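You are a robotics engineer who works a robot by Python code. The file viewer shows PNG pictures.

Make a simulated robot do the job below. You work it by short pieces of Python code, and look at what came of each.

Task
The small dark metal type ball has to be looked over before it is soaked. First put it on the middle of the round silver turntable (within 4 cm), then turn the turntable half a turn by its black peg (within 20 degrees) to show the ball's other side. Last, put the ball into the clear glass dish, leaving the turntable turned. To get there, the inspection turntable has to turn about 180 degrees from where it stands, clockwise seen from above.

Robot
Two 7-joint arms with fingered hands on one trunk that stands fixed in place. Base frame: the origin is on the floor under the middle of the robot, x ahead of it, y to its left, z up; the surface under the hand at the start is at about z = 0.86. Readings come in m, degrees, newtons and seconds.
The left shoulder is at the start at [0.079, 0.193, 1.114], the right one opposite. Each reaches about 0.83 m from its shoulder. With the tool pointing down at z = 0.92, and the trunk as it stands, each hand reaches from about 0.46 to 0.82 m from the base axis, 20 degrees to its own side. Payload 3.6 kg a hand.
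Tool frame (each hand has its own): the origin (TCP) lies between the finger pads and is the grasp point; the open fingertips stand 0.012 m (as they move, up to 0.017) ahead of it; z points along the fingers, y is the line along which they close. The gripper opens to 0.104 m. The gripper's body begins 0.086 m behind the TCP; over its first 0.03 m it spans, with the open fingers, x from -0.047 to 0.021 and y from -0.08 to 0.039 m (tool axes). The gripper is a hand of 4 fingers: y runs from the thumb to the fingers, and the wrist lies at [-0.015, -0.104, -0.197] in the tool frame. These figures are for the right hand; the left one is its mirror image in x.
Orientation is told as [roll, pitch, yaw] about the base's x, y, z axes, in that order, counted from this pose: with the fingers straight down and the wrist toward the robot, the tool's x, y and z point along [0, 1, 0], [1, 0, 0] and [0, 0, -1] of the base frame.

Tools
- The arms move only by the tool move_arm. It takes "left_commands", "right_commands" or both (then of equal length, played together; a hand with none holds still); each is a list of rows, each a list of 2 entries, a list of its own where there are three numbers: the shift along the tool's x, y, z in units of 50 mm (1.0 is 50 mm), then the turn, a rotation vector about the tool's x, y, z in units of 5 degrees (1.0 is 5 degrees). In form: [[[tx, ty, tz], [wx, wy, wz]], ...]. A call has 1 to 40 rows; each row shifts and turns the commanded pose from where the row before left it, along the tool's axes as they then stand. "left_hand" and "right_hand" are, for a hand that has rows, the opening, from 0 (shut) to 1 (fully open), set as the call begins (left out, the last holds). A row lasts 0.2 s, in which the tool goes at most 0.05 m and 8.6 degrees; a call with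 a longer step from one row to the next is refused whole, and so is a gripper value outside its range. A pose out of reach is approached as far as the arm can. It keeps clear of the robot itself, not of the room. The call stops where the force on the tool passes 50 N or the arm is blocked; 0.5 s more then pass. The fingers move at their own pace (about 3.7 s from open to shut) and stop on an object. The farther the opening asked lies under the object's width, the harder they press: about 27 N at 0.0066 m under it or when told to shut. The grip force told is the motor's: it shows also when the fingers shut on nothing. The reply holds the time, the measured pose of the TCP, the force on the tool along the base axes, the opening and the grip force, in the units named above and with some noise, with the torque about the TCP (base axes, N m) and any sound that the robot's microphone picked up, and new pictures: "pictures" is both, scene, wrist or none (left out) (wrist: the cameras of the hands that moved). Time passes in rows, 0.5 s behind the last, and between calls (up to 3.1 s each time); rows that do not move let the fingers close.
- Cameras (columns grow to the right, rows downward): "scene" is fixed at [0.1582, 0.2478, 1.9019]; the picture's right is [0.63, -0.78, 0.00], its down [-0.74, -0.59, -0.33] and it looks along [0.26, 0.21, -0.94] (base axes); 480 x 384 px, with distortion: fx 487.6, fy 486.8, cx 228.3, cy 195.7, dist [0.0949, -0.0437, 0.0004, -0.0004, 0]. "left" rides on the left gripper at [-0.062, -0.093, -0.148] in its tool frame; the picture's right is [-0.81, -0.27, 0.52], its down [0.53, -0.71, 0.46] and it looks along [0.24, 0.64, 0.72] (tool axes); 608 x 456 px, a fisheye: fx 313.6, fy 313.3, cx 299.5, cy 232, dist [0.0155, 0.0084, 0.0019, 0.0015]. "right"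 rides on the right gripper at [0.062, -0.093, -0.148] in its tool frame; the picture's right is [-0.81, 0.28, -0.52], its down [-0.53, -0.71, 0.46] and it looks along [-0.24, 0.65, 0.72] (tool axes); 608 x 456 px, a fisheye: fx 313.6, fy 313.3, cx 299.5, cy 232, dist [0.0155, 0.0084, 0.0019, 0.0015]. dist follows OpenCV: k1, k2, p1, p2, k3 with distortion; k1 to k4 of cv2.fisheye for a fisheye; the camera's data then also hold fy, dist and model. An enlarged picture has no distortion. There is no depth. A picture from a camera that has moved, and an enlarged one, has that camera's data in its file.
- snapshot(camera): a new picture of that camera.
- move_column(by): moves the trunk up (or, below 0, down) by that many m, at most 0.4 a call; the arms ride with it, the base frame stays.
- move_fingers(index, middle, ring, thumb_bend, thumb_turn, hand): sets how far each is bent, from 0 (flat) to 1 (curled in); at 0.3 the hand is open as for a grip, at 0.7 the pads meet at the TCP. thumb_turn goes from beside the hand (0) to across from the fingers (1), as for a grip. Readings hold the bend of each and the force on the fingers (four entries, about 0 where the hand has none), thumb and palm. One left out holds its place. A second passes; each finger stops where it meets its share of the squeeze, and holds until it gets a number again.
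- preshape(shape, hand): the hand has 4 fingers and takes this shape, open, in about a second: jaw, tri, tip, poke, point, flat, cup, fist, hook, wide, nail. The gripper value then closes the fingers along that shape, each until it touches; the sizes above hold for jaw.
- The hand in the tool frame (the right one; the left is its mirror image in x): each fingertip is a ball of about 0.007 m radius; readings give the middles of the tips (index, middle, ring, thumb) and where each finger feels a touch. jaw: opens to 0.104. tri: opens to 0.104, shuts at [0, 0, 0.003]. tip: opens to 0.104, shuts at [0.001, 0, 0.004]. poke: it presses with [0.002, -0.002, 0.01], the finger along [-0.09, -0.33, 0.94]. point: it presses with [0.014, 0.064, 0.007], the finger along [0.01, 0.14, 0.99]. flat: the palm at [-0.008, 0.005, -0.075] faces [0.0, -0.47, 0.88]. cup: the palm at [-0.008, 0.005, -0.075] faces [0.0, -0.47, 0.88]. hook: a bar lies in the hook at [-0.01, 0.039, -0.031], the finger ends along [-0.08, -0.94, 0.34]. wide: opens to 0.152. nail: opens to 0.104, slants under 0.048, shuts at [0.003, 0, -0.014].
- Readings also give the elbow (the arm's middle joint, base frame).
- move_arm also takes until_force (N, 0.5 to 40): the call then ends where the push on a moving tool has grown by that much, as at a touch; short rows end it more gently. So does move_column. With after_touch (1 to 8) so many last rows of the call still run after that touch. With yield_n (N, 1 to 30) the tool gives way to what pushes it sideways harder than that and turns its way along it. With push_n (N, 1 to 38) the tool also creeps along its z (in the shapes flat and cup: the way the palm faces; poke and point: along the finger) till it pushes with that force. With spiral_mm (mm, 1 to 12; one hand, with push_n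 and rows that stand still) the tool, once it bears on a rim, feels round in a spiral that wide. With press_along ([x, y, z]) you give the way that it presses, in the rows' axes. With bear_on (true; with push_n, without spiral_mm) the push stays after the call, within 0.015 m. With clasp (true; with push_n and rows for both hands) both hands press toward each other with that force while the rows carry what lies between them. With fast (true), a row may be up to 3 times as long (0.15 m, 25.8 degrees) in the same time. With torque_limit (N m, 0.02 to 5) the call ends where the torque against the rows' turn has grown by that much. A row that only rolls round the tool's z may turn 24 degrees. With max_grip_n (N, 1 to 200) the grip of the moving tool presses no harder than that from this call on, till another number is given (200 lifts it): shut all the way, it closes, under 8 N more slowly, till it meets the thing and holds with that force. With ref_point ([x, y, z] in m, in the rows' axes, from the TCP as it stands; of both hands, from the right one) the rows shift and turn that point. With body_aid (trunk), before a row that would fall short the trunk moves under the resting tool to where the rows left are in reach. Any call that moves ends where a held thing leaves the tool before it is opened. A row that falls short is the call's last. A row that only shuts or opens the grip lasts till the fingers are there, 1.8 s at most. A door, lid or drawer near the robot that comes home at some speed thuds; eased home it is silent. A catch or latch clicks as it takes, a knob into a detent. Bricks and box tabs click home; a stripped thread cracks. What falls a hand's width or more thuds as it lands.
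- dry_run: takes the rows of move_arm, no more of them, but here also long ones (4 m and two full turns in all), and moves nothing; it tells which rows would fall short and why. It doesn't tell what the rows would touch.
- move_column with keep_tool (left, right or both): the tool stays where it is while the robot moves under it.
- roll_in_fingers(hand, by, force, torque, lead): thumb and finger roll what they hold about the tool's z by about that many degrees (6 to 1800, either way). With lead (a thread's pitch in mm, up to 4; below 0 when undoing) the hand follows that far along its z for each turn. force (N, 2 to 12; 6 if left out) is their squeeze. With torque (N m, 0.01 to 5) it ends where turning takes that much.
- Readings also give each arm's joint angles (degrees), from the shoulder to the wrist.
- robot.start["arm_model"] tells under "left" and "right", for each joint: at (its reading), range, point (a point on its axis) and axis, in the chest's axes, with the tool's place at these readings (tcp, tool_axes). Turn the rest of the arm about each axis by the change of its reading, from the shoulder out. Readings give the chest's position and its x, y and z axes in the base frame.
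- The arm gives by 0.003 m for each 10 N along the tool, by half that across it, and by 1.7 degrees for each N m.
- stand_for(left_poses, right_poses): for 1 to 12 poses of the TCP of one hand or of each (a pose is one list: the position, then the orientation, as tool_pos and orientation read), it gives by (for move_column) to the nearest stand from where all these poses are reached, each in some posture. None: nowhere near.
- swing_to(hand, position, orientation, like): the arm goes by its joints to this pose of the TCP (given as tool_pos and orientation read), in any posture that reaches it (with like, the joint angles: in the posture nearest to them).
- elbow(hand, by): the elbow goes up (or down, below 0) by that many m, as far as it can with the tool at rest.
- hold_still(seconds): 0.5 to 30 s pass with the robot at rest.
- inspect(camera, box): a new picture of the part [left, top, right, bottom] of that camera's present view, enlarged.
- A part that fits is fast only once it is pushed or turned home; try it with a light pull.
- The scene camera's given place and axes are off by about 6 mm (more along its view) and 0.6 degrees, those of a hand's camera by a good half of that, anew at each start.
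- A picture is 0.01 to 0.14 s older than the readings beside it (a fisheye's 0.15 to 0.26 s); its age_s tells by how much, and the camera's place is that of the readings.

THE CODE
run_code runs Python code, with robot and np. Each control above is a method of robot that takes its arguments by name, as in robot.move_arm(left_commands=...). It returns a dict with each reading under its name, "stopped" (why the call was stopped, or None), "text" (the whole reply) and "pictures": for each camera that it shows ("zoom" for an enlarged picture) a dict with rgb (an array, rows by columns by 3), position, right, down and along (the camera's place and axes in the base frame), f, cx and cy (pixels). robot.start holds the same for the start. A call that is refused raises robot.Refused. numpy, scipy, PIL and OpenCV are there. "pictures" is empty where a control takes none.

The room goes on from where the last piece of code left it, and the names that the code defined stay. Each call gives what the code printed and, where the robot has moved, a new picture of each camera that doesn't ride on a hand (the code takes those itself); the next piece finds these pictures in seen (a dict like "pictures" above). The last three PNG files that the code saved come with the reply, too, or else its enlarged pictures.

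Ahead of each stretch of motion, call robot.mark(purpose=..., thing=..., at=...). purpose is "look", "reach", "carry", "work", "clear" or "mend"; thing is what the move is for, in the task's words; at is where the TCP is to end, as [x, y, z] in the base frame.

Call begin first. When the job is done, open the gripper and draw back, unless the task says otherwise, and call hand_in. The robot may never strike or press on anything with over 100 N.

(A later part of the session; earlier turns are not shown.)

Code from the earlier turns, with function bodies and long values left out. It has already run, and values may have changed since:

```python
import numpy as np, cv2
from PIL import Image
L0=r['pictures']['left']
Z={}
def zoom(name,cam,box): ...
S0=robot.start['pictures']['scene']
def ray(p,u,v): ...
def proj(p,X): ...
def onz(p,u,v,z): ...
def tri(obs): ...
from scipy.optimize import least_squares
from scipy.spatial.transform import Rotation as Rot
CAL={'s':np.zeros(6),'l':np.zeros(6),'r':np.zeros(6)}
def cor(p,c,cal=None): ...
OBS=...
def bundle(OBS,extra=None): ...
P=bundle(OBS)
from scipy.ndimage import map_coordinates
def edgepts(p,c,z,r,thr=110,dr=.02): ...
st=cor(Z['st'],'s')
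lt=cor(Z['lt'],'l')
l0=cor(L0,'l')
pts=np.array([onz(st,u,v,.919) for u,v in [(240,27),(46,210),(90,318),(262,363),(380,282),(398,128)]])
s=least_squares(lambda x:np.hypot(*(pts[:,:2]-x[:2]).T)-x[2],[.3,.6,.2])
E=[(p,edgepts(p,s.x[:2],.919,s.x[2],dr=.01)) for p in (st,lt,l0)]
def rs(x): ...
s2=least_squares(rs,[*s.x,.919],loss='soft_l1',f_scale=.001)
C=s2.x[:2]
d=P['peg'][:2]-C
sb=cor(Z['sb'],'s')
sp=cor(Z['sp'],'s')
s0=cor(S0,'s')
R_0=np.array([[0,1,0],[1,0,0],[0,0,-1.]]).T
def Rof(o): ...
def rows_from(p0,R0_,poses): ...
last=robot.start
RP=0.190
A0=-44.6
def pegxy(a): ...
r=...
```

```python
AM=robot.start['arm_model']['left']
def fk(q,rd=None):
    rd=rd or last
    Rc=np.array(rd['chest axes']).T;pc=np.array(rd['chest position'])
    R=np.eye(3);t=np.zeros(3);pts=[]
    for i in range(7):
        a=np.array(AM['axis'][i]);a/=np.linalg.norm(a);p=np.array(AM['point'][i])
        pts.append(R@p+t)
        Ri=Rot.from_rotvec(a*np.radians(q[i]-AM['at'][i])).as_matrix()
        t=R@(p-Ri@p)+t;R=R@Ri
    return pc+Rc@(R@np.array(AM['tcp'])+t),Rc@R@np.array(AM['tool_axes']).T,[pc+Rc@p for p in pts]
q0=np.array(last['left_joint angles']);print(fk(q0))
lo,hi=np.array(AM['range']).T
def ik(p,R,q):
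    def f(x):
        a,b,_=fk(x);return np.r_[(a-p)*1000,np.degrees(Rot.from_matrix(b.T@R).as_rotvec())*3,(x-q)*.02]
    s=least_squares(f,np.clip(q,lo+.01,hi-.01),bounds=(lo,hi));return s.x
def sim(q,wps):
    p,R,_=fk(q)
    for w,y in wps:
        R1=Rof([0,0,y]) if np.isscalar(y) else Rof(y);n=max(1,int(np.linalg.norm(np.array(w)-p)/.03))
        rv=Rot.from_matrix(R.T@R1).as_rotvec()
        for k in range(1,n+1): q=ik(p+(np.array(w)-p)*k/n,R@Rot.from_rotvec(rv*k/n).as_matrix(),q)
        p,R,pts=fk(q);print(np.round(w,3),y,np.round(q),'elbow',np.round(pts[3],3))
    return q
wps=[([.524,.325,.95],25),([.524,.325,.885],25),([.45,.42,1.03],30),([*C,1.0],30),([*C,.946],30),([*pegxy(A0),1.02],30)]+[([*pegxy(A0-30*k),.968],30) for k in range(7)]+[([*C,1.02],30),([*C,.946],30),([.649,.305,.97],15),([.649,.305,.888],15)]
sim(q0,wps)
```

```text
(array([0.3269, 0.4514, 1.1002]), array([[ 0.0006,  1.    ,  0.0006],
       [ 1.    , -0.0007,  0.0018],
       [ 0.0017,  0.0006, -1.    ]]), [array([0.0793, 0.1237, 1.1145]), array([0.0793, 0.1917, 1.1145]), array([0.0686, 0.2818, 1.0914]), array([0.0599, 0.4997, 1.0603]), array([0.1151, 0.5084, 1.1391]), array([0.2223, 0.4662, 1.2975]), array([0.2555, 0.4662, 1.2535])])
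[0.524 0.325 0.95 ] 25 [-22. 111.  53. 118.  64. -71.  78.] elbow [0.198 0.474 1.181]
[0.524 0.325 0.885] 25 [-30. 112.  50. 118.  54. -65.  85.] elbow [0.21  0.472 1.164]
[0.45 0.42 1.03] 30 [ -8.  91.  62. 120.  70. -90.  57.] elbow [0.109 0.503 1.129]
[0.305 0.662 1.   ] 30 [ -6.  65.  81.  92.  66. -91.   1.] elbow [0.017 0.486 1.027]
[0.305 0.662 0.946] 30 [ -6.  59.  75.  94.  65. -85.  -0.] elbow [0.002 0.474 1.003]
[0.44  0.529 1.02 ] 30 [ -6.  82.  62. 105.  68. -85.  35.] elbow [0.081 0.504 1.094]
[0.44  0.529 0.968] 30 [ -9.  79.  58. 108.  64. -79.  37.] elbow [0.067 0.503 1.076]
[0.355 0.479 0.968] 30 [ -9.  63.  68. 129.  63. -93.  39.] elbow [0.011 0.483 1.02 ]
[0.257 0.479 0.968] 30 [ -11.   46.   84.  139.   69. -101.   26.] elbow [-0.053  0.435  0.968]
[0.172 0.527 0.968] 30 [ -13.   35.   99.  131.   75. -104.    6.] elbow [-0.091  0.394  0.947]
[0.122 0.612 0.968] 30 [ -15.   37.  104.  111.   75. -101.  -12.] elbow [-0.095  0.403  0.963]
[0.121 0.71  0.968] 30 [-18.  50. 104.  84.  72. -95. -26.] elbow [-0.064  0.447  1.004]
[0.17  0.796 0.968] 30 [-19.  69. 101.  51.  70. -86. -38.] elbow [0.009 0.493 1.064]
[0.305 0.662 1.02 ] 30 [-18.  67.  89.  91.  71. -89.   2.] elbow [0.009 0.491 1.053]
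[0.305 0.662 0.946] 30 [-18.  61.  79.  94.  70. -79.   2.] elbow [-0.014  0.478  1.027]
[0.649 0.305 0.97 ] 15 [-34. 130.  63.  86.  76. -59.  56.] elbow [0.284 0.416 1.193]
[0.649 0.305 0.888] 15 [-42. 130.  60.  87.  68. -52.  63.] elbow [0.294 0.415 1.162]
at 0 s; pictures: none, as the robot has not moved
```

```python
from scipy.interpolate import BSpline
def show(r):
    print('stop',r['stopped'],'t',r['clock'])
    for k in ['left_tool_pos','left_orientation','left_ft_force','left_torque','left_opening','left_grasp_force','left_bend','left_finger forces','left_fingertips','left_joint angles','left_elbow']: print(' ',k,r.get(k))
    ex=[l for l in r['text'].split('\n') if not l.startswith(('left_','right_','chest','clock','trunk'))]
    print(' ',ex,[ (k,r[k]) for k in r if 'touch' in k])
def curve(ctrl,vmax=.04,acc=.012):
    ctrl=np.array(ctrl,float);k=min(3,len(ctrl)-1);n=len(ctrl)
    t=np.r_[np.zeros(k),np.linspace(0,1,n-k+1),np.ones(k)]
    X=BSpline(t,ctrl,k)(np.linspace(0,1,600));s=np.r_[0,np.cumsum(np.linalg.norm(np.diff(X,axis=0),axis=1))]
    for m in range(1,200):
        v=np.array([min(vmax,acc*(i+.7),acc*(m-i-.3)) for i in range(m)])
        if v.sum()>=s[-1]: break
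    ss=np.cumsum(v)/v.sum()
    return np.stack([np.interp(ss*s[-1],s,X[:,i]) for i in range(3)],1),ss
def plan(ctrl,ori,vmax=.04,acc=.012,rend=.9):
    p0=np.array(last['left_tool_pos']);Ra=Rof(last['left_orientation'])
    X,ss=curve([p0]+list(ctrl),vmax,acc);rv=Rot.from_matrix(Ra.T@Rof(ori)).as_rotvec()
    poses=[(x,Ra@Rot.from_rotvec(rv*min(1,s/rend)).as_matrix()) for x,s in zip(X,ss)]
    return rows_from(p0,Ra,poses),X
def go(ctrl,ori,vmax=.04,acc=.012,rend=.9,**kw):
    global last
    rows,X=plan(ctrl,ori,vmax,acc,rend)
    last=robot.move_arm(left_commands=rows,**kw);show(last);return last
B=P['ball'].copy()
robot.mark(purpose='reach',thing='type ball',at=[float(B[0]),float(B[1]),.886])
last=robot.preshape(shape='tri',hand='left');show(last)
go([[.47,.36,1.07],[B[0],B[1],1.0],[B[0],B[1],.935]],[0,0,25],left_hand=.66,pictures='wrist')
L1=last['pictures']['left'];Image.fromarray(L1['rgb']).save('l1.png')
uv=proj(cor(L1,'l'),[B[0],B[1],.905])[0];print(uv)
zoom('l1z','left',[int(uv[0]-90),int(uv[1]-90),int(uv[0]+70),int(uv[1]+70)])
```

```text
stop None t 0.9
  left_tool_pos [0.3274, 0.4515, 1.0999]
  left_orientation [0.0, 0.1, 0.0]
  left_ft_force [0.4, -0.4, -0.5]
  left_torque [-0.04, 0.01, -0.03]
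  left_opening 0.1017
  left_grasp_force 0.1
  left_bend [0.31, 0.3, 0.93, 0.3, 0.97]
  left_finger forces [0.0, 0.1, 0.1, 0.0, 0.1, 0.0]
  left_fingertips [[-0.0079, 0.0579, 0.0032], [0.0079, 0.0596, 0.004], [0.0252, -0.0079, -0.0507], [-0.0003, -0.059, 0.002]]
  left_joint angles [7.0, 74.2, 79.7, 118.0, 91.3, -108.4, 13.1]
  left_elbow [0.0621, 0.5009, 1.0601]
  [] []
stop None t 3.5
  left_tool_pos [0.5247, 0.3248, 0.935]
  left_orientation [0.3, 0.0, 25.2]
  left_ft_force [-0.7, 0.3, 0.1]
  left_torque [0.01, -0.01, 0.01]
  left_opening 0.0703
  left_grasp_force 0.1
  left_bend [0.43, 0.43, 0.95, 0.43, 0.99]
  left_finger forces [0.1, 0.1, 0.0, 0.0, 0.1, 0.1]
  left_fingertips [[-0.0087, 0.0411, 0.0046], [0.0071, 0.042, 0.0039], [0.0254, -0.0069, -0.0541], [0.0003, -0.0415, 0.003]]
  left_joint angles [-22.5, 112.1, 51.3, 118.0, 61.7, -70.0, 80.1]
  left_elbow [0.2031, 0.4717, 1.1809]
  ["left joints allow a turn about the tool's z of: [210.0, -120.0]"] []
[323.7791 307.1754]
l1z (608, 608, 3) {'position': array([0.4675, 0.2293, 1.0814]), 'right': array([ 0.0959, -0.8478, -0.5215]), 'down': array([-0.8731,  0.1799, -0.4531]), 'along': array([ 0.478 ,  0.4988, -0.723 ]), 'f': 1082.6, 'cx': 250.1, 'cy': 53.0, 'age_s': 0.24}
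at 4 s; pictures: scene, l1.png, l1z.png
```

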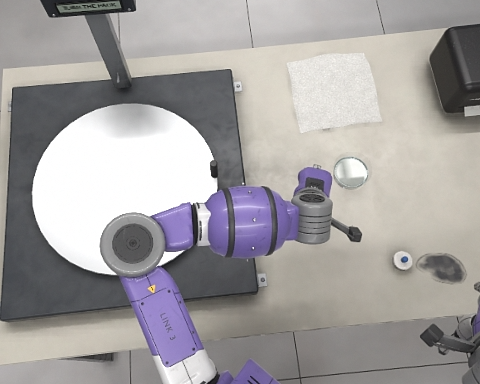

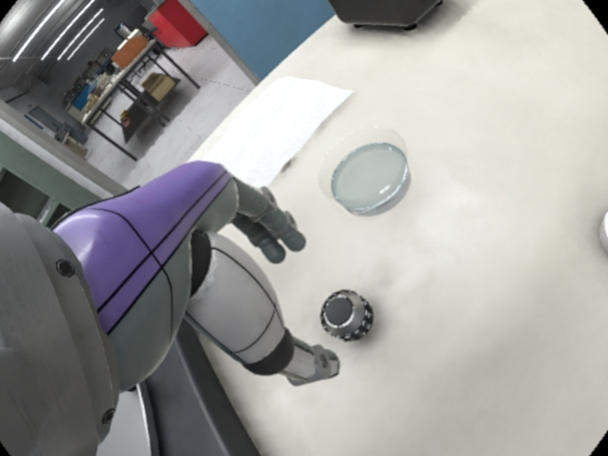

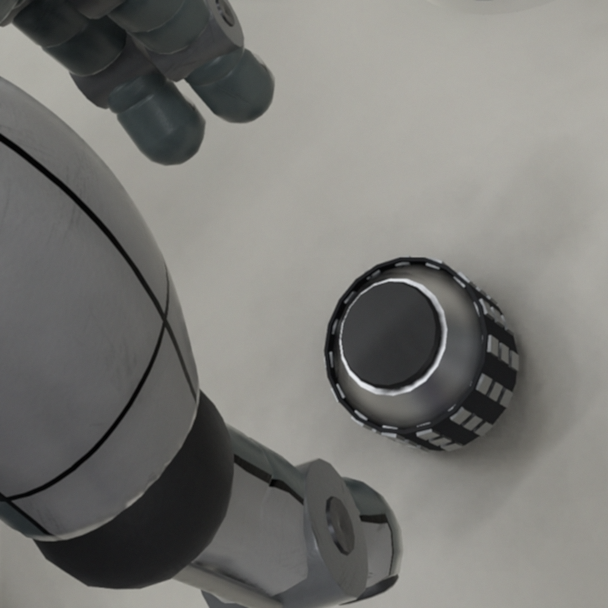

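```python
Rt=Rof(last['left_orientation']);pt=np.array(last['left_tool_pos'])
tips=[pt+Rt@np.array(t) for t in last['left_fingertips']]
print('tips raw',proj(Z['l1z'],tips),'cor',proj(cor(Z['l1z'],'l'),tips))
print('ball pred',proj(cor(Z['l1z'],'l'),B))
OBS['ball'].append(('l1z',389,334))
def extra(P,cal):
    out=[]
    for t,(u,v) in zip(tips[:2],[(241,89),(170,131)]):
        o,d=ray(cor(Z['l1z'],'l',cal),u,v);out+=list(np.cross(t-o,d)/.0008)
    out.append((P['p4'][2]-.861)/.004)
    return out
P=bundle(OBS,extra)
zoom('l1d','left',[305,115,425,225])
zoom('s1p','scene',[190,150,240,190])
```

```text
tips raw [[245.0676  61.926 ]
 [176.794   99.7049]
 [-95.8054 259.4822]
 [343.9914 501.1643]] cor [[243.1976  72.1464]
 [175.1315 109.6573]
 [-94.3079 273.4937]
 [343.1321 511.9572]]
ball pred [[370.2735 338.8374]]
s [-0.0013 -0.0001 -0.0018] [ 0.2407 -0.2902 -0.2973]
l [-0.0005 -0.0047  0.0017] [0.1526 0.3797 0.0815]
r [0.0013 0.0008 0.0054] [0.2101 0.1627 0.0909]
ball [0.5294 0.3224 0.8877] [0.0011 0.0011 0.0017] [0.0001, 0.0001, 0.0003, 0.0003]
liq [0.6566 0.3022 0.8752] [0.0017 0.0012 0.0022] [0.0014, 0.0008, 0.001]
peg [0.4458 0.5265 0.9806] [0.0021 0.0015 0.0029] [0.0, 0.0]
bolt [0.3417 0.308  0.8627] [0.0018 0.0013 0.0043] [0.0002, 0.0002]
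br1 [0.358  0.3113 0.8557] [0.0018 0.0013 0.0042] [0.0001, 0.0001]
br2 [0.3378 0.2924 0.8585] [0.0017 0.0013 0.0041] [0.0002, 0.0002]
p1 [0.8089 0.597  0.8577] [0.0026 0.002  0.0026] [0.0002, 0.0002, 0.0002]
p2 [0.9534 0.4626 0.8563] [0.0033 0.0019 0.0029] [0.0002, 0.0003, 0.0003]
p3 [0.8189 0.3189 0.8588] [0.0025 0.0014 0.0026] [0.0005, 0.0004, 0.0004]
p4 [0.6732 0.4517 0.8582] [0.0017 0.0014 0.0021] [0.0001, 0.0003, 0.0003]
oil [0.5601 0.1031 0.8871] [0.0019 0.0014 0.0027] [0.0006, 0.0002, 0.0006]
cost 31.949270515315604
l1d (608, 608, 3) {'position': array([0.4675, 0.2293, 1.0814]), 'right': array([ 0.0959, -0.8478, -0.5215]), 'down': array([-0.8731,  0.1799, -0.4531]), 'along': array([ 0.478 ,  0.4988, -0.723 ]), 'f': 1429.5, 'cx': -25.1, 'cy': 614.8, 'age_s': 0.24}
s1p (384, 480, 3) {'position': array([0.1582, 0.2478, 1.9019]), 'right': array([ 0.6256, -0.7802,  0.    ]), 'down': array([-0.7361, -0.5903, -0.3312]), 'along': array([ 0.2584,  0.2072, -0.9436]), 'f': 4677.0, 'cx': 367.3, 'cy': 438.5, 'age_s': 0.126}
at 4 s; pictures: l1d.png, s1p.png
```

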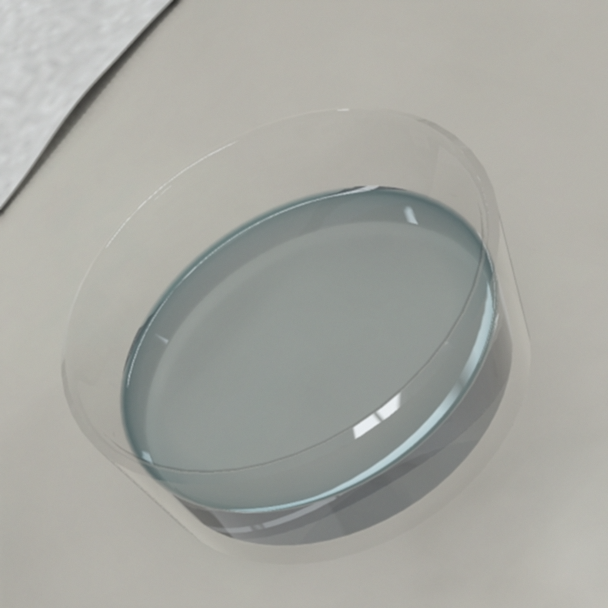

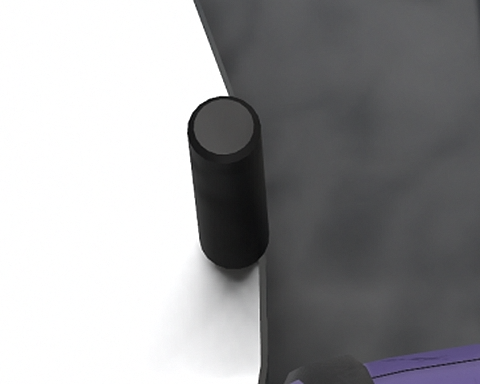

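```python
B=P['ball'].copy()
def circ(c,r,z,n=90):
    a=np.linspace(0,2*np.pi,n);return np.c_[c[0]+r*np.cos(a),c[1]+r*np.sin(a),np.full(n,z)]
def over(p,Xs,name):
    im=p['rgb'].copy()
    for X,col in zip(Xs,[(255,0,0),(0,200,0),(0,0,255),(255,160,0),(255,0,255)]*3):
        for u,v in proj(p,X): cv2.circle(im,(int(round(u)),int(round(v))),1,col,-1)
    Image.fromarray(im).save(name+'.png')
def fitc(obs,x0):
    f=lambda x:np.array([np.hypot(*(onz(cor(Z[n],n[0]),u,v,x[3])[:2]-x[:2]))-x[2] for n,L in obs for u,v in L])
    s=least_squares(f,x0);print(s.x,abs(s.fun).max());return s.x
rim=fitc([('l1d',[(61,365),(108,245),(200,159),(342,109),(430,122),(498,225),(80,428)]),('sb',[(320,32),(417,120),(260,55),(380,52)]),('lb',[(204,113),(74,235),(285,135)]),('rb',[(352,245),(430,209),(543,285)])],[.656,.302,.043,.895])
liq=fitc([('l1d',[(121,395),(368,186),(496,300),(245,512),(240,228),(400,456)]),('sb',[(236,125),(318,57),(398,132),(316,201)])],[.656,.302,.04,.875])
over(cor(Z['l1d'],'l'),[circ(rim,rim[2],rim[3]),circ(liq,liq[2],liq[3]),circ(rim,rim[2]-.003,.858),circ(liq,liq[2],.862)],'o1')
over(cor(Z['l1z'],'l'),[circ(B,.0185,.881),circ(B,.0185,.866)],'o2')
st=cor(Z['st'],'s'); lt=cor(Z['lt'],'l'); l0=cor(L0,'l')
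E=[(p,e) for p,(_,e) in zip((st,lt,l0),E)]
s2=least_squares(rs,s2.x,loss='soft_l1',f_scale=.001);print(s2.x,np.median(abs(s2.fun)))
C=s2.x[:2];ZT=s2.x[3]
d=P['peg'][:2]-C;print('peg r',np.hypot(*d),np.degrees(np.arctan2(d[1],d[0])))
```

```text
[0.6579 0.3027 0.0428 0.8911] 0.0023770728803017074
[0.6602 0.3038 0.0379 0.8707] 0.0019096866230272555
[0.3099 0.6613 0.1961 0.9193] 0.0003727339154502296
peg r 0.1914437702733816 -44.74612614989607
at 4 s; pictures: o1.png, o2.png
```

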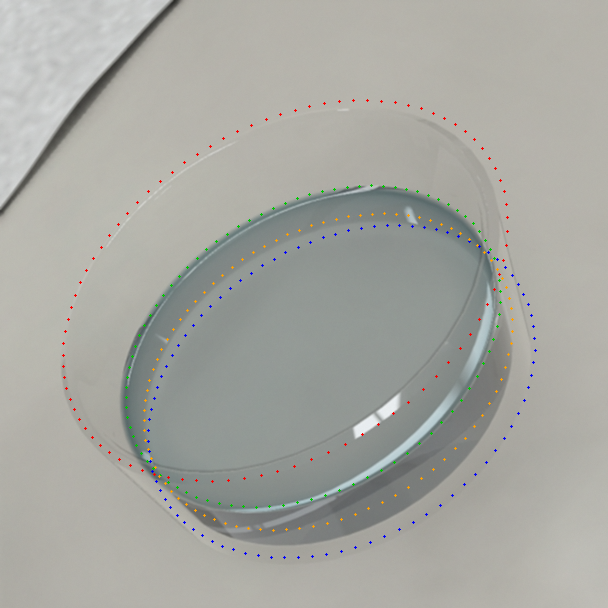

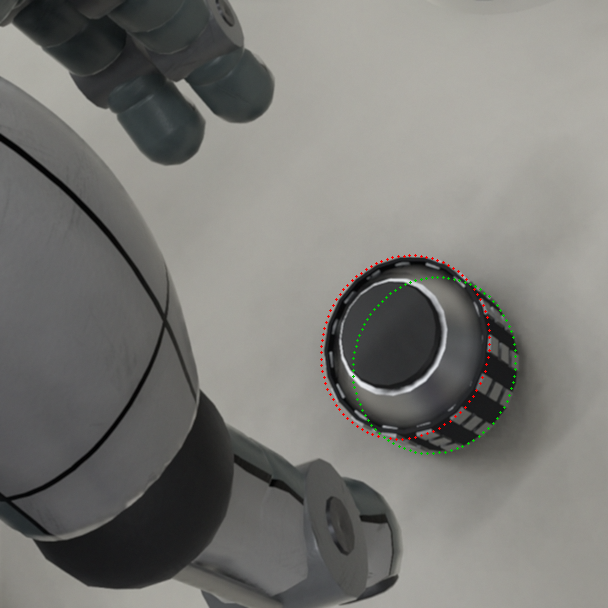

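```python
robot.mark(purpose='reach',thing='type ball',at=[float(B[0]),float(B[1]),.8785])
go([[B[0],B[1],.91],[B[0],B[1],.8785]],[0,0,25],vmax=.02,acc=.008,left_hand=.52)
still=[[0,0,0],[0,0,0]]
last=robot.move_arm(left_commands=[still],left_hand=0,max_grip_n=9,pictures='wrist');show(last)
Image.fromarray(last['pictures']['left']['rgb']).save('l2.png')
zoom('l2z','left',[235,225,375,365])
zoom('r2z','right',[5,130,85,210])
```

```text
stop None t 4.9
  left_tool_pos [0.529, 0.3219, 0.8773]
  left_orientation [-0.2, -0.1, 24.7]
  left_ft_force [0.5, -0.7, -0.3]
  left_torque [0.01, -0.01, 0.02]
  left_opening 0.0537
  left_grasp_force 0.1
  left_bend [0.49, 0.49, 0.95, 0.49, 1.0]
  left_finger forces [0.0, 0.0, 0.0, 0.0, 0.0, 0.1]
  left_fingertips [[-0.0081, 0.0338, 0.0038], [0.0086, 0.0332, 0.0041], [0.0254, -0.0069, -0.0541], [-0.0006, -0.0347, 0.0026]]
  left_joint angles [-29.5, 113.9, 47.8, 116.9, 53.8, -63.4, 86.7]
  left_elbow [0.2165, 0.4688, 1.1668]
  ["left joints allow a turn about the tool's z of: [210.0, -120.0]"] []
stop None t 6.6
  left_tool_pos [0.529, 0.3218, 0.8777]
  left_orientation [-0.2, -0.1, 24.6]
  left_ft_force [0.5, -0.7, -0.3]
  left_torque [0.0, -0.01, 0.0]
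  left_opening 0.0283
  left_grasp_force 8.9
  left_bend [0.6, 0.59, 0.98, 0.58, 1.0]
  left_finger forces [4.6, 4.5, 0.0, 0.0, 8.9, 0.1]
  left_fingertips [[-0.009, 0.0203, 0.0041], [0.0085, 0.0227, 0.0039], [0.0249, -0.0069, -0.0603], [-0.0002, -0.0232, 0.0033]]
  left_joint angles [-29.5, 113.9, 47.9, 116.9, 53.8, -63.4, 86.7]
  left_elbow [0.2165, 0.4688, 1.1668]
  ["left joints allow a turn about the tool's z of: [210.0, -120.0]"] [('left_touch', [[-0.0057, 0.0151, 0.0036], [0.0076, 0.0165, 0.0045], None, [0.0008, -0.0183, 0.0033]])]
l2z (608, 608, 3) {'position': array([0.4707, 0.228 , 1.0255]), 'right': array([ 0.0886, -0.8528, -0.5147]), 'down': array([-0.8683,  0.1871, -0.4595]), 'along': array([ 0.4882,  0.4875, -0.7239]), 'f': 1261.2, 'cx': 279.3, 'cy': 28.6, 'age_s': 0.252}
r2z (608, 608, 3) {'position': array([0.3594, 0.0762, 1.2489]), 'right': array([ 0.2759, -0.8092,  0.5188]), 'down': array([-0.7128, -0.5343, -0.4543]), 'along': array([ 0.6448, -0.2445, -0.7242]), 'f': 1063.2, 'cx': 1465.2, 'cy': 601.6, 'age_s': 0.191}
at 7 s; pictures: scene, l2.png, l2z.png, r2z.png
```

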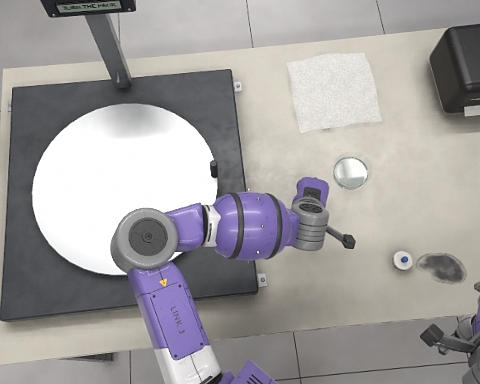

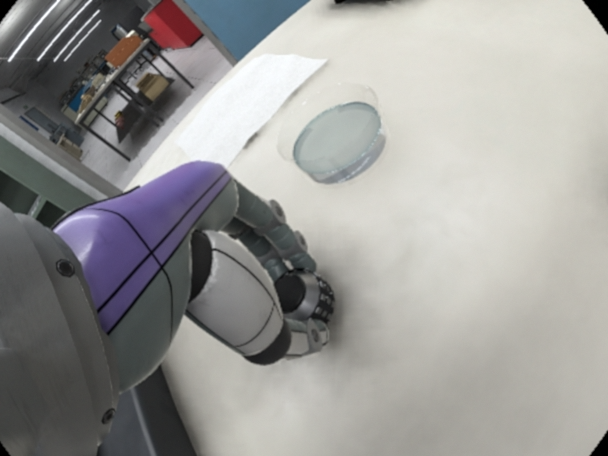

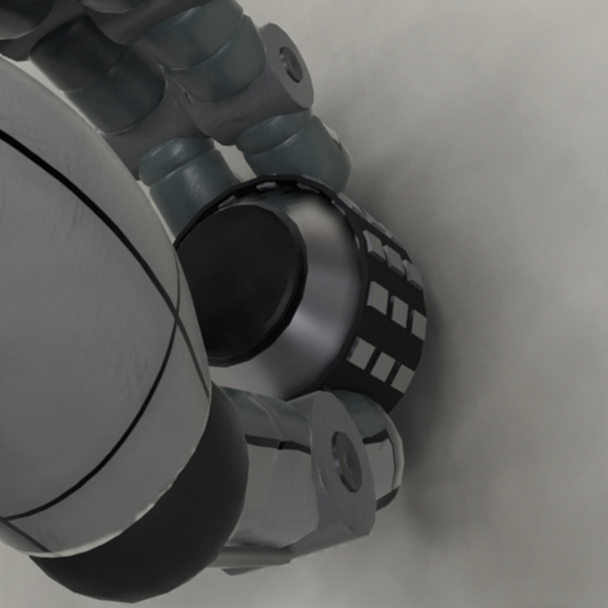

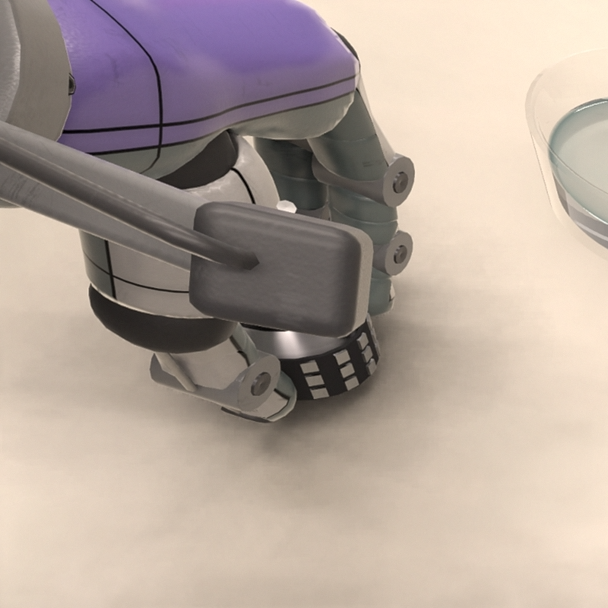

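```python
G1=last
Rt=Rof(last['left_orientation']);pt=np.array(last['left_tool_pos'])
L2=last['pictures']['left']
def tt(obs):
    X,e=tri(obs);return Rt.T@(X-pt),e
l2z=cor(Z['l2z'],'l');r2z=cor(Z['r2z'],'r')
print('thumb pin',tt([(l2z,346,461),(r2z,260,385)]))
print('index dip',tt([(l2z,291,63),(r2z,398,255)]))
print('index pip',tt([(cor(L2,'l'),278,212),(r2z,399,181)]))
def onx(p,u,v,x=0):
    o,d=ray(p,u,v);o=Rt.T@(o-pt);d=Rt.T@d;return o+d*(x-o[0])/d[0]
for n,(u,v) in dict(nailtip=(270,422),nailbase=(220,411),link=(153,380),link2=(152,352),ringlow=(110,336),ring2=(90,300),ringin=(235,325)).items(): print(n,onx(r2z,u,v,0),onx(r2z,u,v,-.008))
zoom('l2t','left',[190,225,350,385])
zoom('l2d','left',[265,70,400,200])
zoom('r2d','right',[70,95,140,160])
```

```text
thumb pin (array([-0.003 , -0.0247, -0.0019]), [0.0006, 0.0006])
index dip (array([-0.0224,  0.0183, -0.0217]), [0.0011, 0.0011])
index pip (array([-0.021 ,  0.0312, -0.0382]), [0.0009, 0.0009])
nailtip [ 0.     -0.0224  0.0211] [-0.008  -0.0341  0.0014]
nailbase [ 0.     -0.0366 -0.0033] [-0.008  -0.0476 -0.0218]
link [ 0.     -0.0499 -0.0341] [-0.008  -0.0602 -0.051 ]
link2 [ 0.     -0.0458 -0.0403] [-0.008  -0.0564 -0.0569]
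ringlow [ 0.     -0.0536 -0.0555] [-0.008  -0.0637 -0.0713]
ring2 [ 0.     -0.0529 -0.0674] [-0.008  -0.0631 -0.0826]
ringin [ 0.     -0.0178 -0.0183] [-0.008  -0.0298 -0.036 ]
l2t (608, 608, 3) {'position': array([0.4707, 0.228 , 1.0255]), 'right': array([ 0.0886, -0.8528, -0.5147]), 'down': array([-0.8683,  0.1871, -0.4595]), 'along': array([ 0.4882,  0.4875, -0.7239]), 'f': 1056.6, 'cx': 419.5, 'cy': 24.4, 'age_s': 0.252}
l2d (608, 608, 3) {'position': array([0.4707, 0.228 , 1.0255]), 'right': array([ 0.0886, -0.8528, -0.5147]), 'down': array([-0.8683,  0.1871, -0.4595]), 'along': array([ 0.4882,  0.4875, -0.7239]), 'f': 1255.4, 'cx': 151.2, 'cy': 736.5, 'age_s': 0.252}
r2d (608, 608, 3) {'position': array([0.3594, 0.0762, 1.2489]), 'right': array([ 0.2759, -0.8092,  0.5188]), 'down': array([-0.7128, -0.5343, -0.4543]), 'along': array([ 0.6448, -0.2445, -0.7242]), 'f': 1555.3, 'cx': 1486.1, 'cy': 946.2, 'age_s': 0.191}
at 7 s; pictures: l2t.png, l2d.png, r2d.png
```

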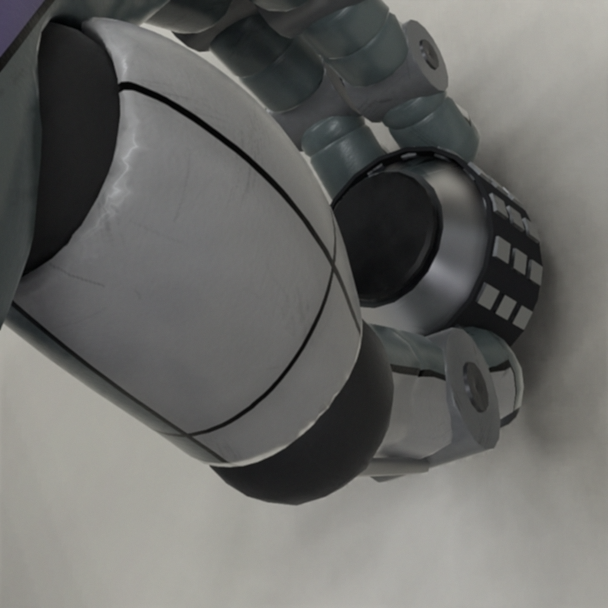

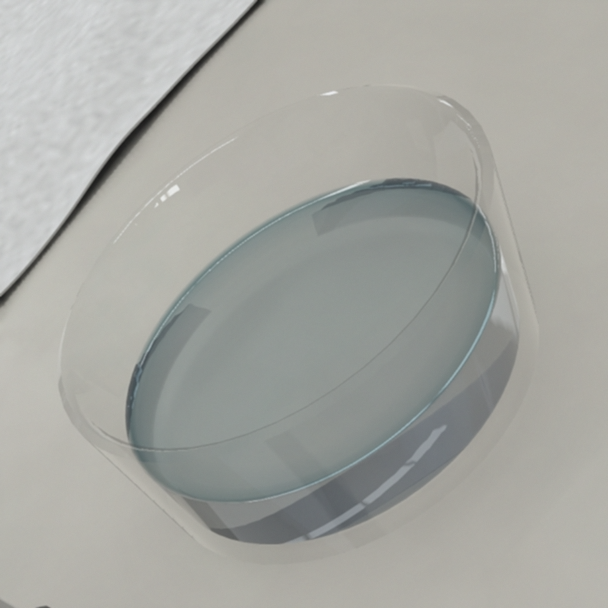

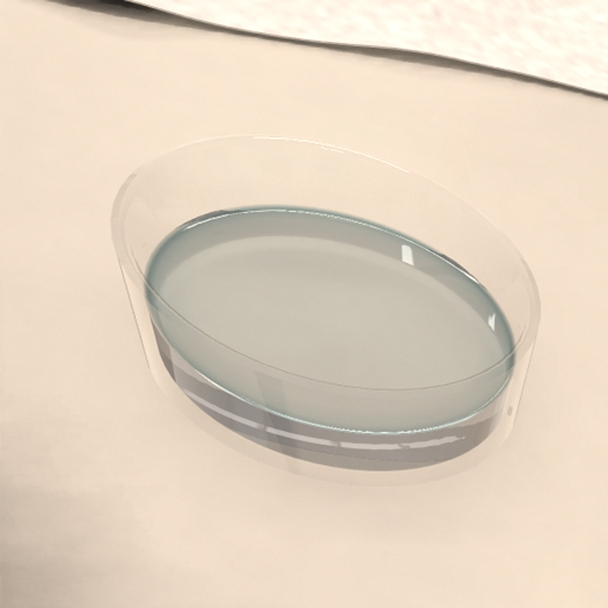

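```python
robot.mark(purpose='carry',thing='type ball',at=[float(C[0]),float(C[1]),.939])
ctrl=[[B[0],B[1],.97],[.47,.39,1.045],[.35,.57,1.045],[C[0],C[1],1.01],[C[0],C[1],.949]]
print(plan(ctrl,[0,0,30])[1])
go(ctrl,[0,0,30],vmax=.04,acc=.01,pictures='wrist')
Image.fromarray(last['pictures']['left']['rgb']).save('l3.png')
zoom('l3z','left',[235,225,375,365])
zoom('s3z','scene',[85,155,165,219])
```

```text
[[0.529  0.3219 0.8859]
 [0.5281 0.3231 0.9056]
 [0.5242 0.328  0.9364]
 [0.5138 0.3406 0.9716]
 [0.4972 0.3611 0.9998]
 [0.4765 0.3876 1.0191]
 [0.4545 0.4172 1.0312]
 [0.4324 0.4484 1.0383]
 [0.4108 0.4805 1.0416]
 [0.3897 0.5131 1.0415]
 [0.3696 0.5462 1.0387]
 [0.3506 0.5797 1.0331]
 [0.3331 0.6128 1.0229]
 [0.3186 0.6424 1.0029]
 [0.3116 0.6575 0.9765]
 [0.31   0.661  0.9572]
 [0.3099 0.6613 0.949 ]]
stop None t 10.7
  left_tool_pos [0.3092, 0.6624, 0.9503]
  left_orientation [0.1, -0.1, 30.1]
  left_ft_force [-0.2, -0.5, -0.8]
  left_torque [0.01, 0.0, 0.0]
  left_opening 0.0283
  left_grasp_force 9.3
  left_bend [0.6, 0.6, 1.0, 0.58, 1.0]
  left_finger forces [4.3, 4.5, 0.0, 0.1, 9.1, 0.0]
  left_fingertips [[-0.0084, 0.0187, 0.0042], [0.0087, 0.0209, 0.003], [0.0254, -0.0036, -0.0642], [-0.0008, -0.0247, 0.0026]]
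  left_joint angles [-1.6, 59.4, 73.2, 94.3, 62.6, -87.1, -0.5]
  left_elbow [0.0126, 0.4761, 0.9974]
  ["left joints allow a turn about the tool's z of: [80.0, -90.0]"] [('left_touch', [[-0.0073, 0.0146, 0.0041], [0.0077, 0.0157, 0.0026], None, [-0.0011, -0.0179, 0.0029]])]
l3z (608, 608, 3) {'position': array([0.259 , 0.5624, 1.0967]), 'right': array([ 0.1679, -0.8388, -0.5179]), 'down': array([-0.8843,  0.104 , -0.4551]), 'along': array([ 0.4355,  0.5344, -0.7243]), 'f': 1261.2, 'cx': 279.3, 'cy': 28.6, 'age_s': 0.255}
s3z (384, 480, 3) {'position': array([0.1582, 0.2478, 1.9019]), 'right': array([ 0.6256, -0.7802,  0.    ]), 'down': array([-0.7361, -0.5903, -0.3312]), 'along': array([ 0.2584,  0.2072, -0.9436]), 'f': 2927.0, 'cx': 856.1, 'cy': 244.1, 'age_s': 0.108}
at 11 s; pictures: scene, l3.png, l3z.png, s3z.png
```

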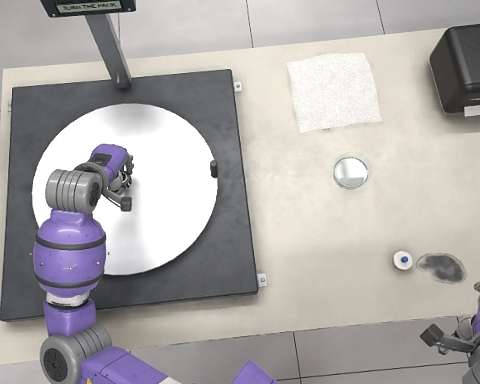

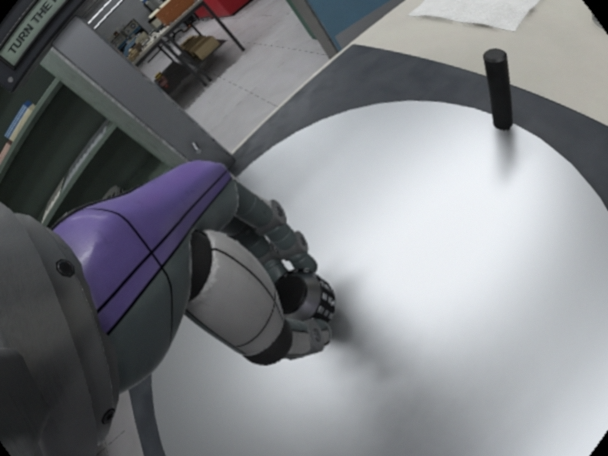

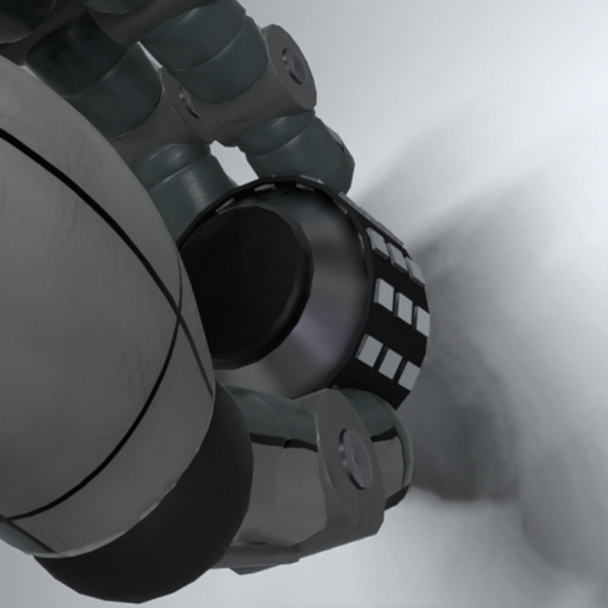

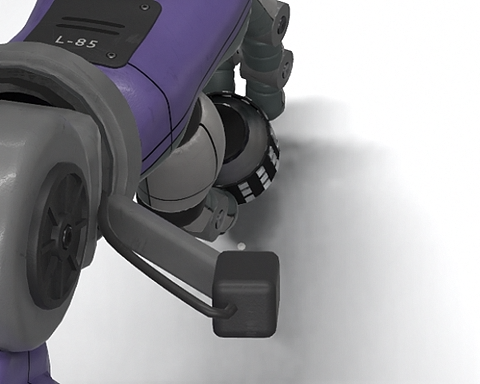

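```python
L3=last['pictures']['left']
zoom('l3p','left',[455,40,545,140])
Rt=Rof(last['left_orientation']);pt=np.array(last['left_tool_pos'])
l3z=cor(Z['l3z'],'l');s3z=cor(Z['s3z'],'s')
print('thumb pin',tt([(l3z,355,459),(s3z,221,221)]))
print('index dip',tt([(l3z,293,63),(s3z,288,68)]))
last=robot.move_arm(left_commands=[[[0,0,.05],[0,0,0]]]*2+[[[0,0,.03],[0,0,0]]]*9,until_force=2.0);show(last)
```

```text
l3p (608, 608, 3) {'position': array([0.259 , 0.5624, 1.0967]), 'right': array([ 0.1679, -0.8388, -0.5179]), 'down': array([-0.8843,  0.104 , -0.4551]), 'along': array([ 0.4355,  0.5344, -0.7243]), 'f': 1023.2, 'cx': -568.0, 'cy': 932.1, 'age_s': 0.255}
thumb pin (array([-0.017 , -0.0416, -0.0352]), [0.0003, 0.0003])
index dip (array([-0.0193,  0.025 , -0.0112]), [0.0008, 0.0008])
stop stopped in row 11 (left hand): the force on the tool changed by as much as was asked; the commanded pose now lies on the row's line, as far along as the tool got t 13.6
  left_tool_pos [0.307, 0.6626, 0.9342]
  left_orientation [0.0, -0.1, 30.1]
  left_ft_force [-0.4, -0.1, 1.4]
  left_torque [-0.03, -0.03, -0.01]
  left_opening 0.0282
  left_grasp_force 8.9
  left_bend [0.61, 0.6, 1.0, 0.58, 1.0]
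  left_finger forces [5.4, 5.8, 0.0, 0.0, 9.5, 0.0]
  left_fingertips [[-0.0085, 0.0194, 0.0041], [0.0088, 0.0206, 0.0034], [0.0254, -0.0036, -0.0642], [0.0012, -0.0237, 0.0029]]
  left_joint angles [-1.5, 57.7, 71.7, 94.6, 62.0, -85.2, -0.9]
  left_elbow [0.0093, 0.4716, 0.9926]
  ["left joints allow a turn about the tool's z of: [80.0, -100.0]", "stopped in row 11 (left hand): the force on the tool changed by as much as was asked; the commanded pose now lies on the row's line, as far along as the tool got"] [('left_touch', [[-0.0053, 0.0144, 0.0035], [0.0078, 0.0171, 0.0033], None, [0.0022, -0.0193, 0.0035]])]
at 14 s; pictures: scene, l3p.png
```

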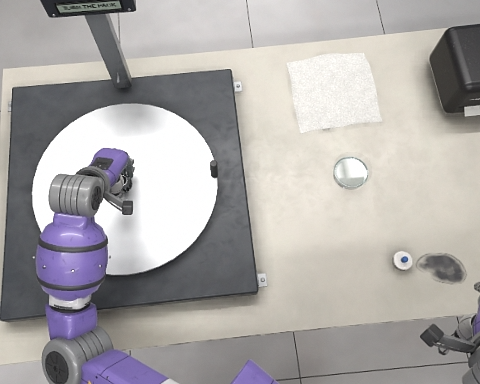

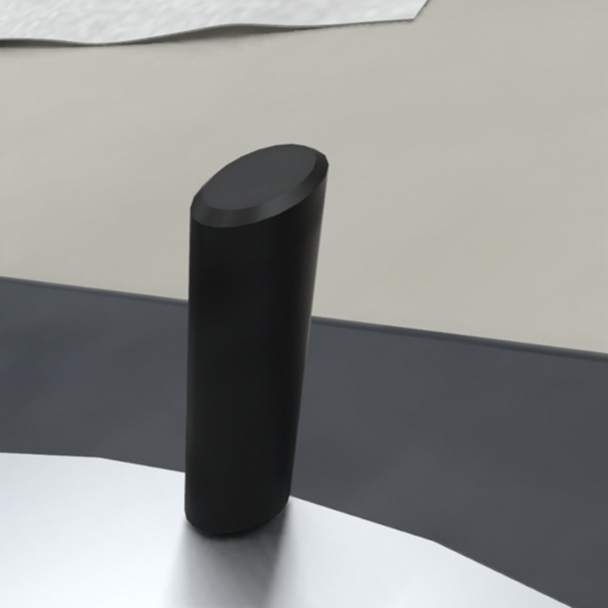

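```python
G2=last
OBS['peg']=[('sp',230,169),('s1p',224,126),('lp',198,331),('l3p',260,178)]
OBS['p4'].append(('l3p',416,19))
OBS.pop('liq')
P=bundle(OBS,extra)
st=cor(Z['st'],'s'); lt=cor(Z['lt'],'l'); l0=cor(L0,'l'); l3=cor(L3,'l')
E=[(p,e) for p,(_,e) in zip((st,lt,l0),E)]
e3=edgepts(l3,C,.916,.196,dr=.015);print(len(e3));E.append((l3,e3))
s2=least_squares(rs,s2.x,loss='soft_l1',f_scale=.001);print(s2.x,np.median(abs(s2.fun)))
C=s2.x[:2];ZT=s2.x[3]
d=P['peg'][:2]-C;print('peg r',np.hypot(*d),np.degrees(np.arctan2(d[1],d[0])))
zoom('l4z','left',[235,225,375,365])
```

```text
s [-0.0006 -0.0016 -0.0049] [ 0.1707 -0.3301 -0.2908]
l [-0.0005 -0.0049  0.0009] [0.1168 0.3944 0.033 ]
r [0.0013 0.0007 0.0046] [0.1643 0.2283 0.085 ]
ball [0.5293 0.3221 0.8879] [0.0011 0.001  0.0017] [0.0004, 0.0002, 0.0004, 0.0004]
peg [0.4473 0.5279 0.9776] [0.0015 0.001  0.0018] [0.0002, 0.0001, 0.0005, 0.0002]
bolt [0.3413 0.3076 0.8633] [0.0014 0.001  0.004 ] [0.0001, 0.0001]
br1 [0.3576 0.3109 0.8563] [0.0015 0.001  0.004 ] [0.0, 0.0]
br2 [0.3375 0.292  0.8591] [0.0014 0.0011 0.0038] [0.0001, 0.0001]
p1 [0.8101 0.5976 0.8567] [0.0024 0.0019 0.0024] [0.0001, 0.0001, 0.0001]
p2 [0.955  0.4629 0.8554] [0.0031 0.0018 0.0028] [0.0003, 0.0003, 0.0003]
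p3 [0.8199 0.3187 0.8583] [0.0024 0.0014 0.0025] [0.0002, 0.0003, 0.0003]
p4 [0.6736 0.4516 0.8579] [0.0016 0.0012 0.0019] [0.0003, 0.0005, 0.0003, 0.0002]
oil [0.5601 0.1025 0.8873] [0.0018 0.0012 0.0025] [0.0002, 0.0002, 0.0002]
cost 21.32098442949894
51
[0.31   0.6636 0.1977 0.9157] 0.0003563848000470299
peg r 0.19306286437616468 -44.65890677170509
l4z (608, 608, 3) {'position': array([0.2584, 0.5624, 1.0819]), 'right': array([ 0.168 , -0.8384, -0.5185]), 'down': array([-0.8847,  0.1038, -0.4545]), 'along': array([ 0.4349,  0.535 , -0.7243]), 'f': 1261.2, 'cx': 279.3, 'cy': 28.6, 'age_s': 0.228}
at 14 s; pictures: l4z.png
```

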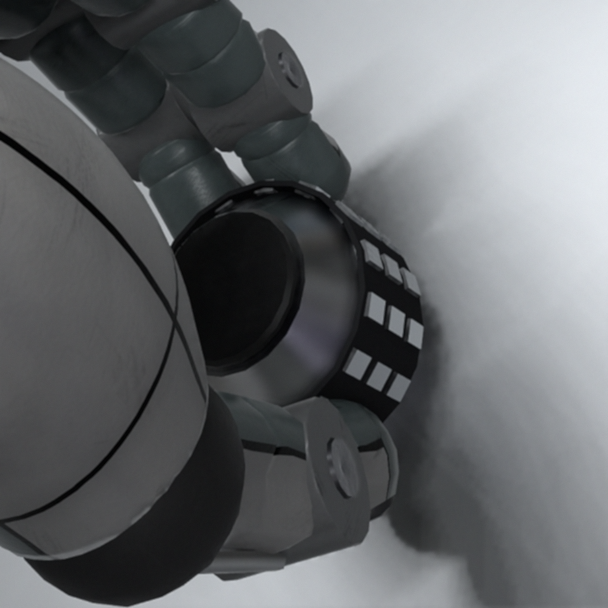

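```python
PG=P['peg'].copy()
robot.mark(purpose='clear',thing='type ball',at=[float(v) for v in last['left_tool_pos']])
last=robot.move_arm(left_commands=[still],left_hand=.45);show(last)
if last['left_opening']>.04:
    robot.mark(purpose='reach',thing='black peg of the turntable',at=[float(PG[0]),float(PG[1]),.958])
    p=last['left_tool_pos']
    ctrl=[[p[0],p[1],1.0],[.34,.63,1.035],[.43,.545,1.04],[PG[0],PG[1],1.02],[PG[0],PG[1],.958]]
    print(plan(ctrl,[0,0,30],.035,.01)[1])
    go(ctrl,[0,0,30],vmax=.035,acc=.01,pictures='wrist')
    Image.fromarray(last['pictures']['left']['rgb']).save('l5.png')
    zoom('l5z','left',[235,225,375,365])
    zoom('s5z','scene',[100,165,150,205])
```

```text
stop None t 15.2
  left_tool_pos [0.307, 0.6627, 0.9339]
  left_orientation [0.1, -0.1, 30.1]
  left_ft_force [0.2, 0.5, 0.1]
  left_torque [0.03, -0.01, -0.02]
  left_opening 0.0463
  left_grasp_force 0.2
  left_bend [0.52, 0.52, 0.95, 0.52, 1.0]
  left_finger forces [0.0, 0.0, 0.0, 0.0, 0.0, 0.0]
  left_fingertips [[-0.0089, 0.0296, 0.0039], [0.0079, 0.0309, 0.0028], [0.0259, -0.0075, -0.0564], [-0.0006, -0.0328, 0.0027]]
  left_joint angles [-1.5, 57.7, 71.7, 94.6, 62.0, -85.2, -0.9]
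  left_elbow [0.0093, 0.4716, 0.9926]
  ["left joints allow a turn about the tool's z of: [80.0, -100.0]"] []
[[0.3071 0.6626 0.9403]
 [0.3077 0.662  0.9557]
 [0.3109 0.6589 0.9799]
 [0.3216 0.6483 1.0076]
 [0.3409 0.6297 1.0244]
 [0.3631 0.6083 1.0323]
 [0.3861 0.5865 1.0359]
 [0.4092 0.5646 1.0357]
 [0.4316 0.5431 1.0294]
 [0.4444 0.5308 1.0042]
 [0.4469 0.5283 0.9799]
 [0.4473 0.5279 0.9644]
 [0.4473 0.5279 0.958 ]]
stop None t 18.2
  left_tool_pos [0.45, 0.5248, 0.9564]
  left_orientation [-0.2, 0.1, 30.2]
  left_ft_force [0.3, 0.1, 0.4]
  left_torque [-0.02, -0.04, -0.01]
  left_opening 0.0463
  left_grasp_force 0.0
  left_bend [0.52, 0.52, 0.95, 0.52, 1.0]
  left_finger forces [0.0, 0.0, 0.0, 0.0, 0.0, 0.0]
  left_fingertips [[-0.0089, 0.0296, 0.0039], [0.0079, 0.0309, 0.0028], [0.0255, -0.0068, -0.0545], [-0.0006, -0.0328, 0.0027]]
  left_joint angles [-4.6, 79.6, 51.2, 107.2, 63.0, -77.0, 38.9]
  left_elbow [0.0732, 0.5056, 1.0801]
  ["left joints allow a turn about the tool's z of: [140.0, -170.0]"] []
l5z (608, 608, 3) {'position': array([0.4006, 0.4276, 1.1045]), 'right': array([ 0.171 , -0.8399, -0.515 ]), 'down': array([-0.884 ,  0.1002, -0.4568]), 'along': array([ 0.4352,  0.5333, -0.7254]), 'f': 1261.2, 'cx': 279.3, 'cy': 28.6, 'age_s': 0.228}
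s5z (384, 480, 3) {'position': array([0.1582, 0.2478, 1.9019]), 'right': array([ 0.6256, -0.7802,  0.    ]), 'down': array([-0.7361, -0.5903, -0.3312]), 'along': array([ 0.2584,  0.2072, -0.9436]), 'f': 4686.7, 'cx': 1227.7, 'cy': 295.0, 'age_s': 0.114}
at 18 s; pictures: scene, l5.png, l5z.png, s5z.png
```

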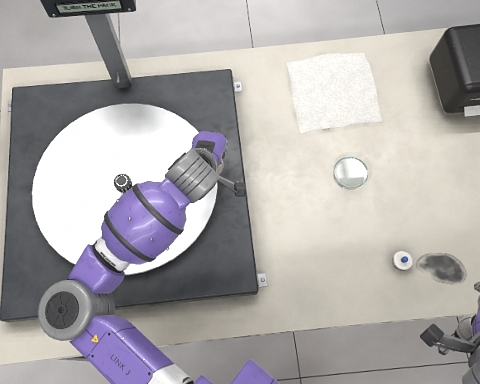

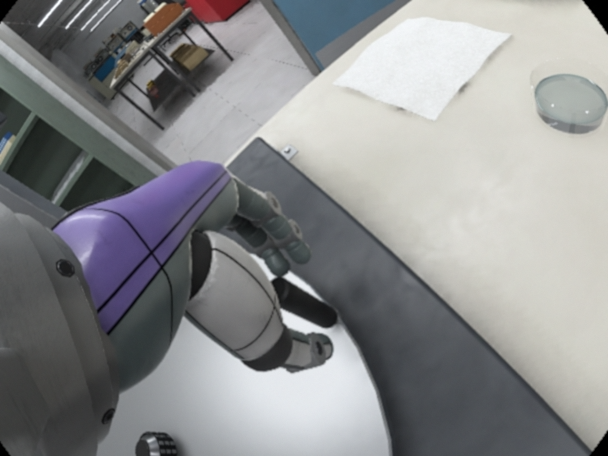

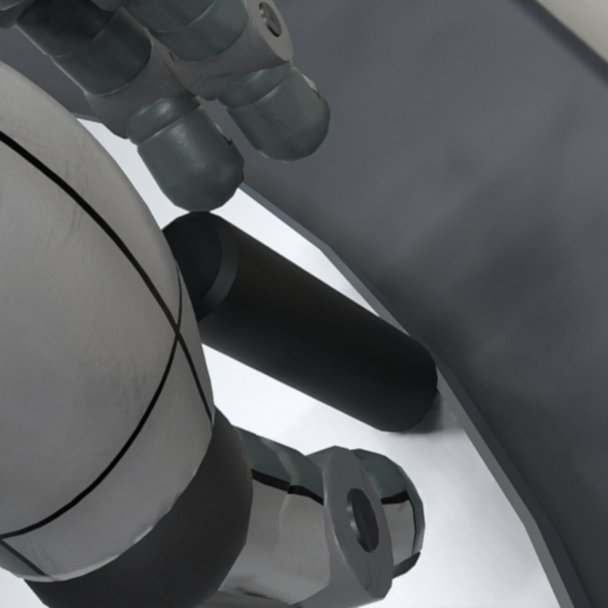

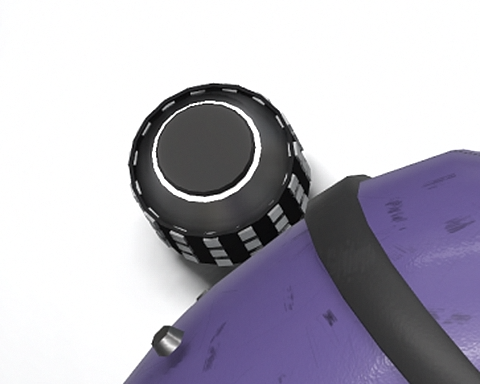

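```python
l5z=cor(Z['l5z'],'l')
over(l5z,[circ(PG,.008,PG[2]-.001),circ(PG,.008,ZT)],'o1')
print('ball',onz(cor(Z['s5z'],'s'),205.5,147,ZT+.030),'C',C)
Rt=Rof(last['left_orientation']);pt=np.array(last['left_tool_pos'])
print('peg in tool',Rt.T@(PG-pt))
zoom('l5d','left',[515,50,608,145])
Image.fromarray(Z['l5d']['rgb']).save('l5d.png')
```

```text
ball [0.3048 0.6626 0.9457] C [0.31   0.6636]
peg in tool [ 0.004  -0.0008 -0.0213]
l5d (608, 608, 3) {'position': array([0.4006, 0.4276, 1.1045]), 'right': array([ 0.171 , -0.8399, -0.515 ]), 'down': array([-0.884 ,  0.1002, -0.4568]), 'along': array([ 0.4352,  0.5333, -0.7254]), 'f': 706.2, 'cx': -589.6, 'cy': 776.5, 'age_s': 0.228}
at 18 s; pictures: o1.png, l5d.png
```

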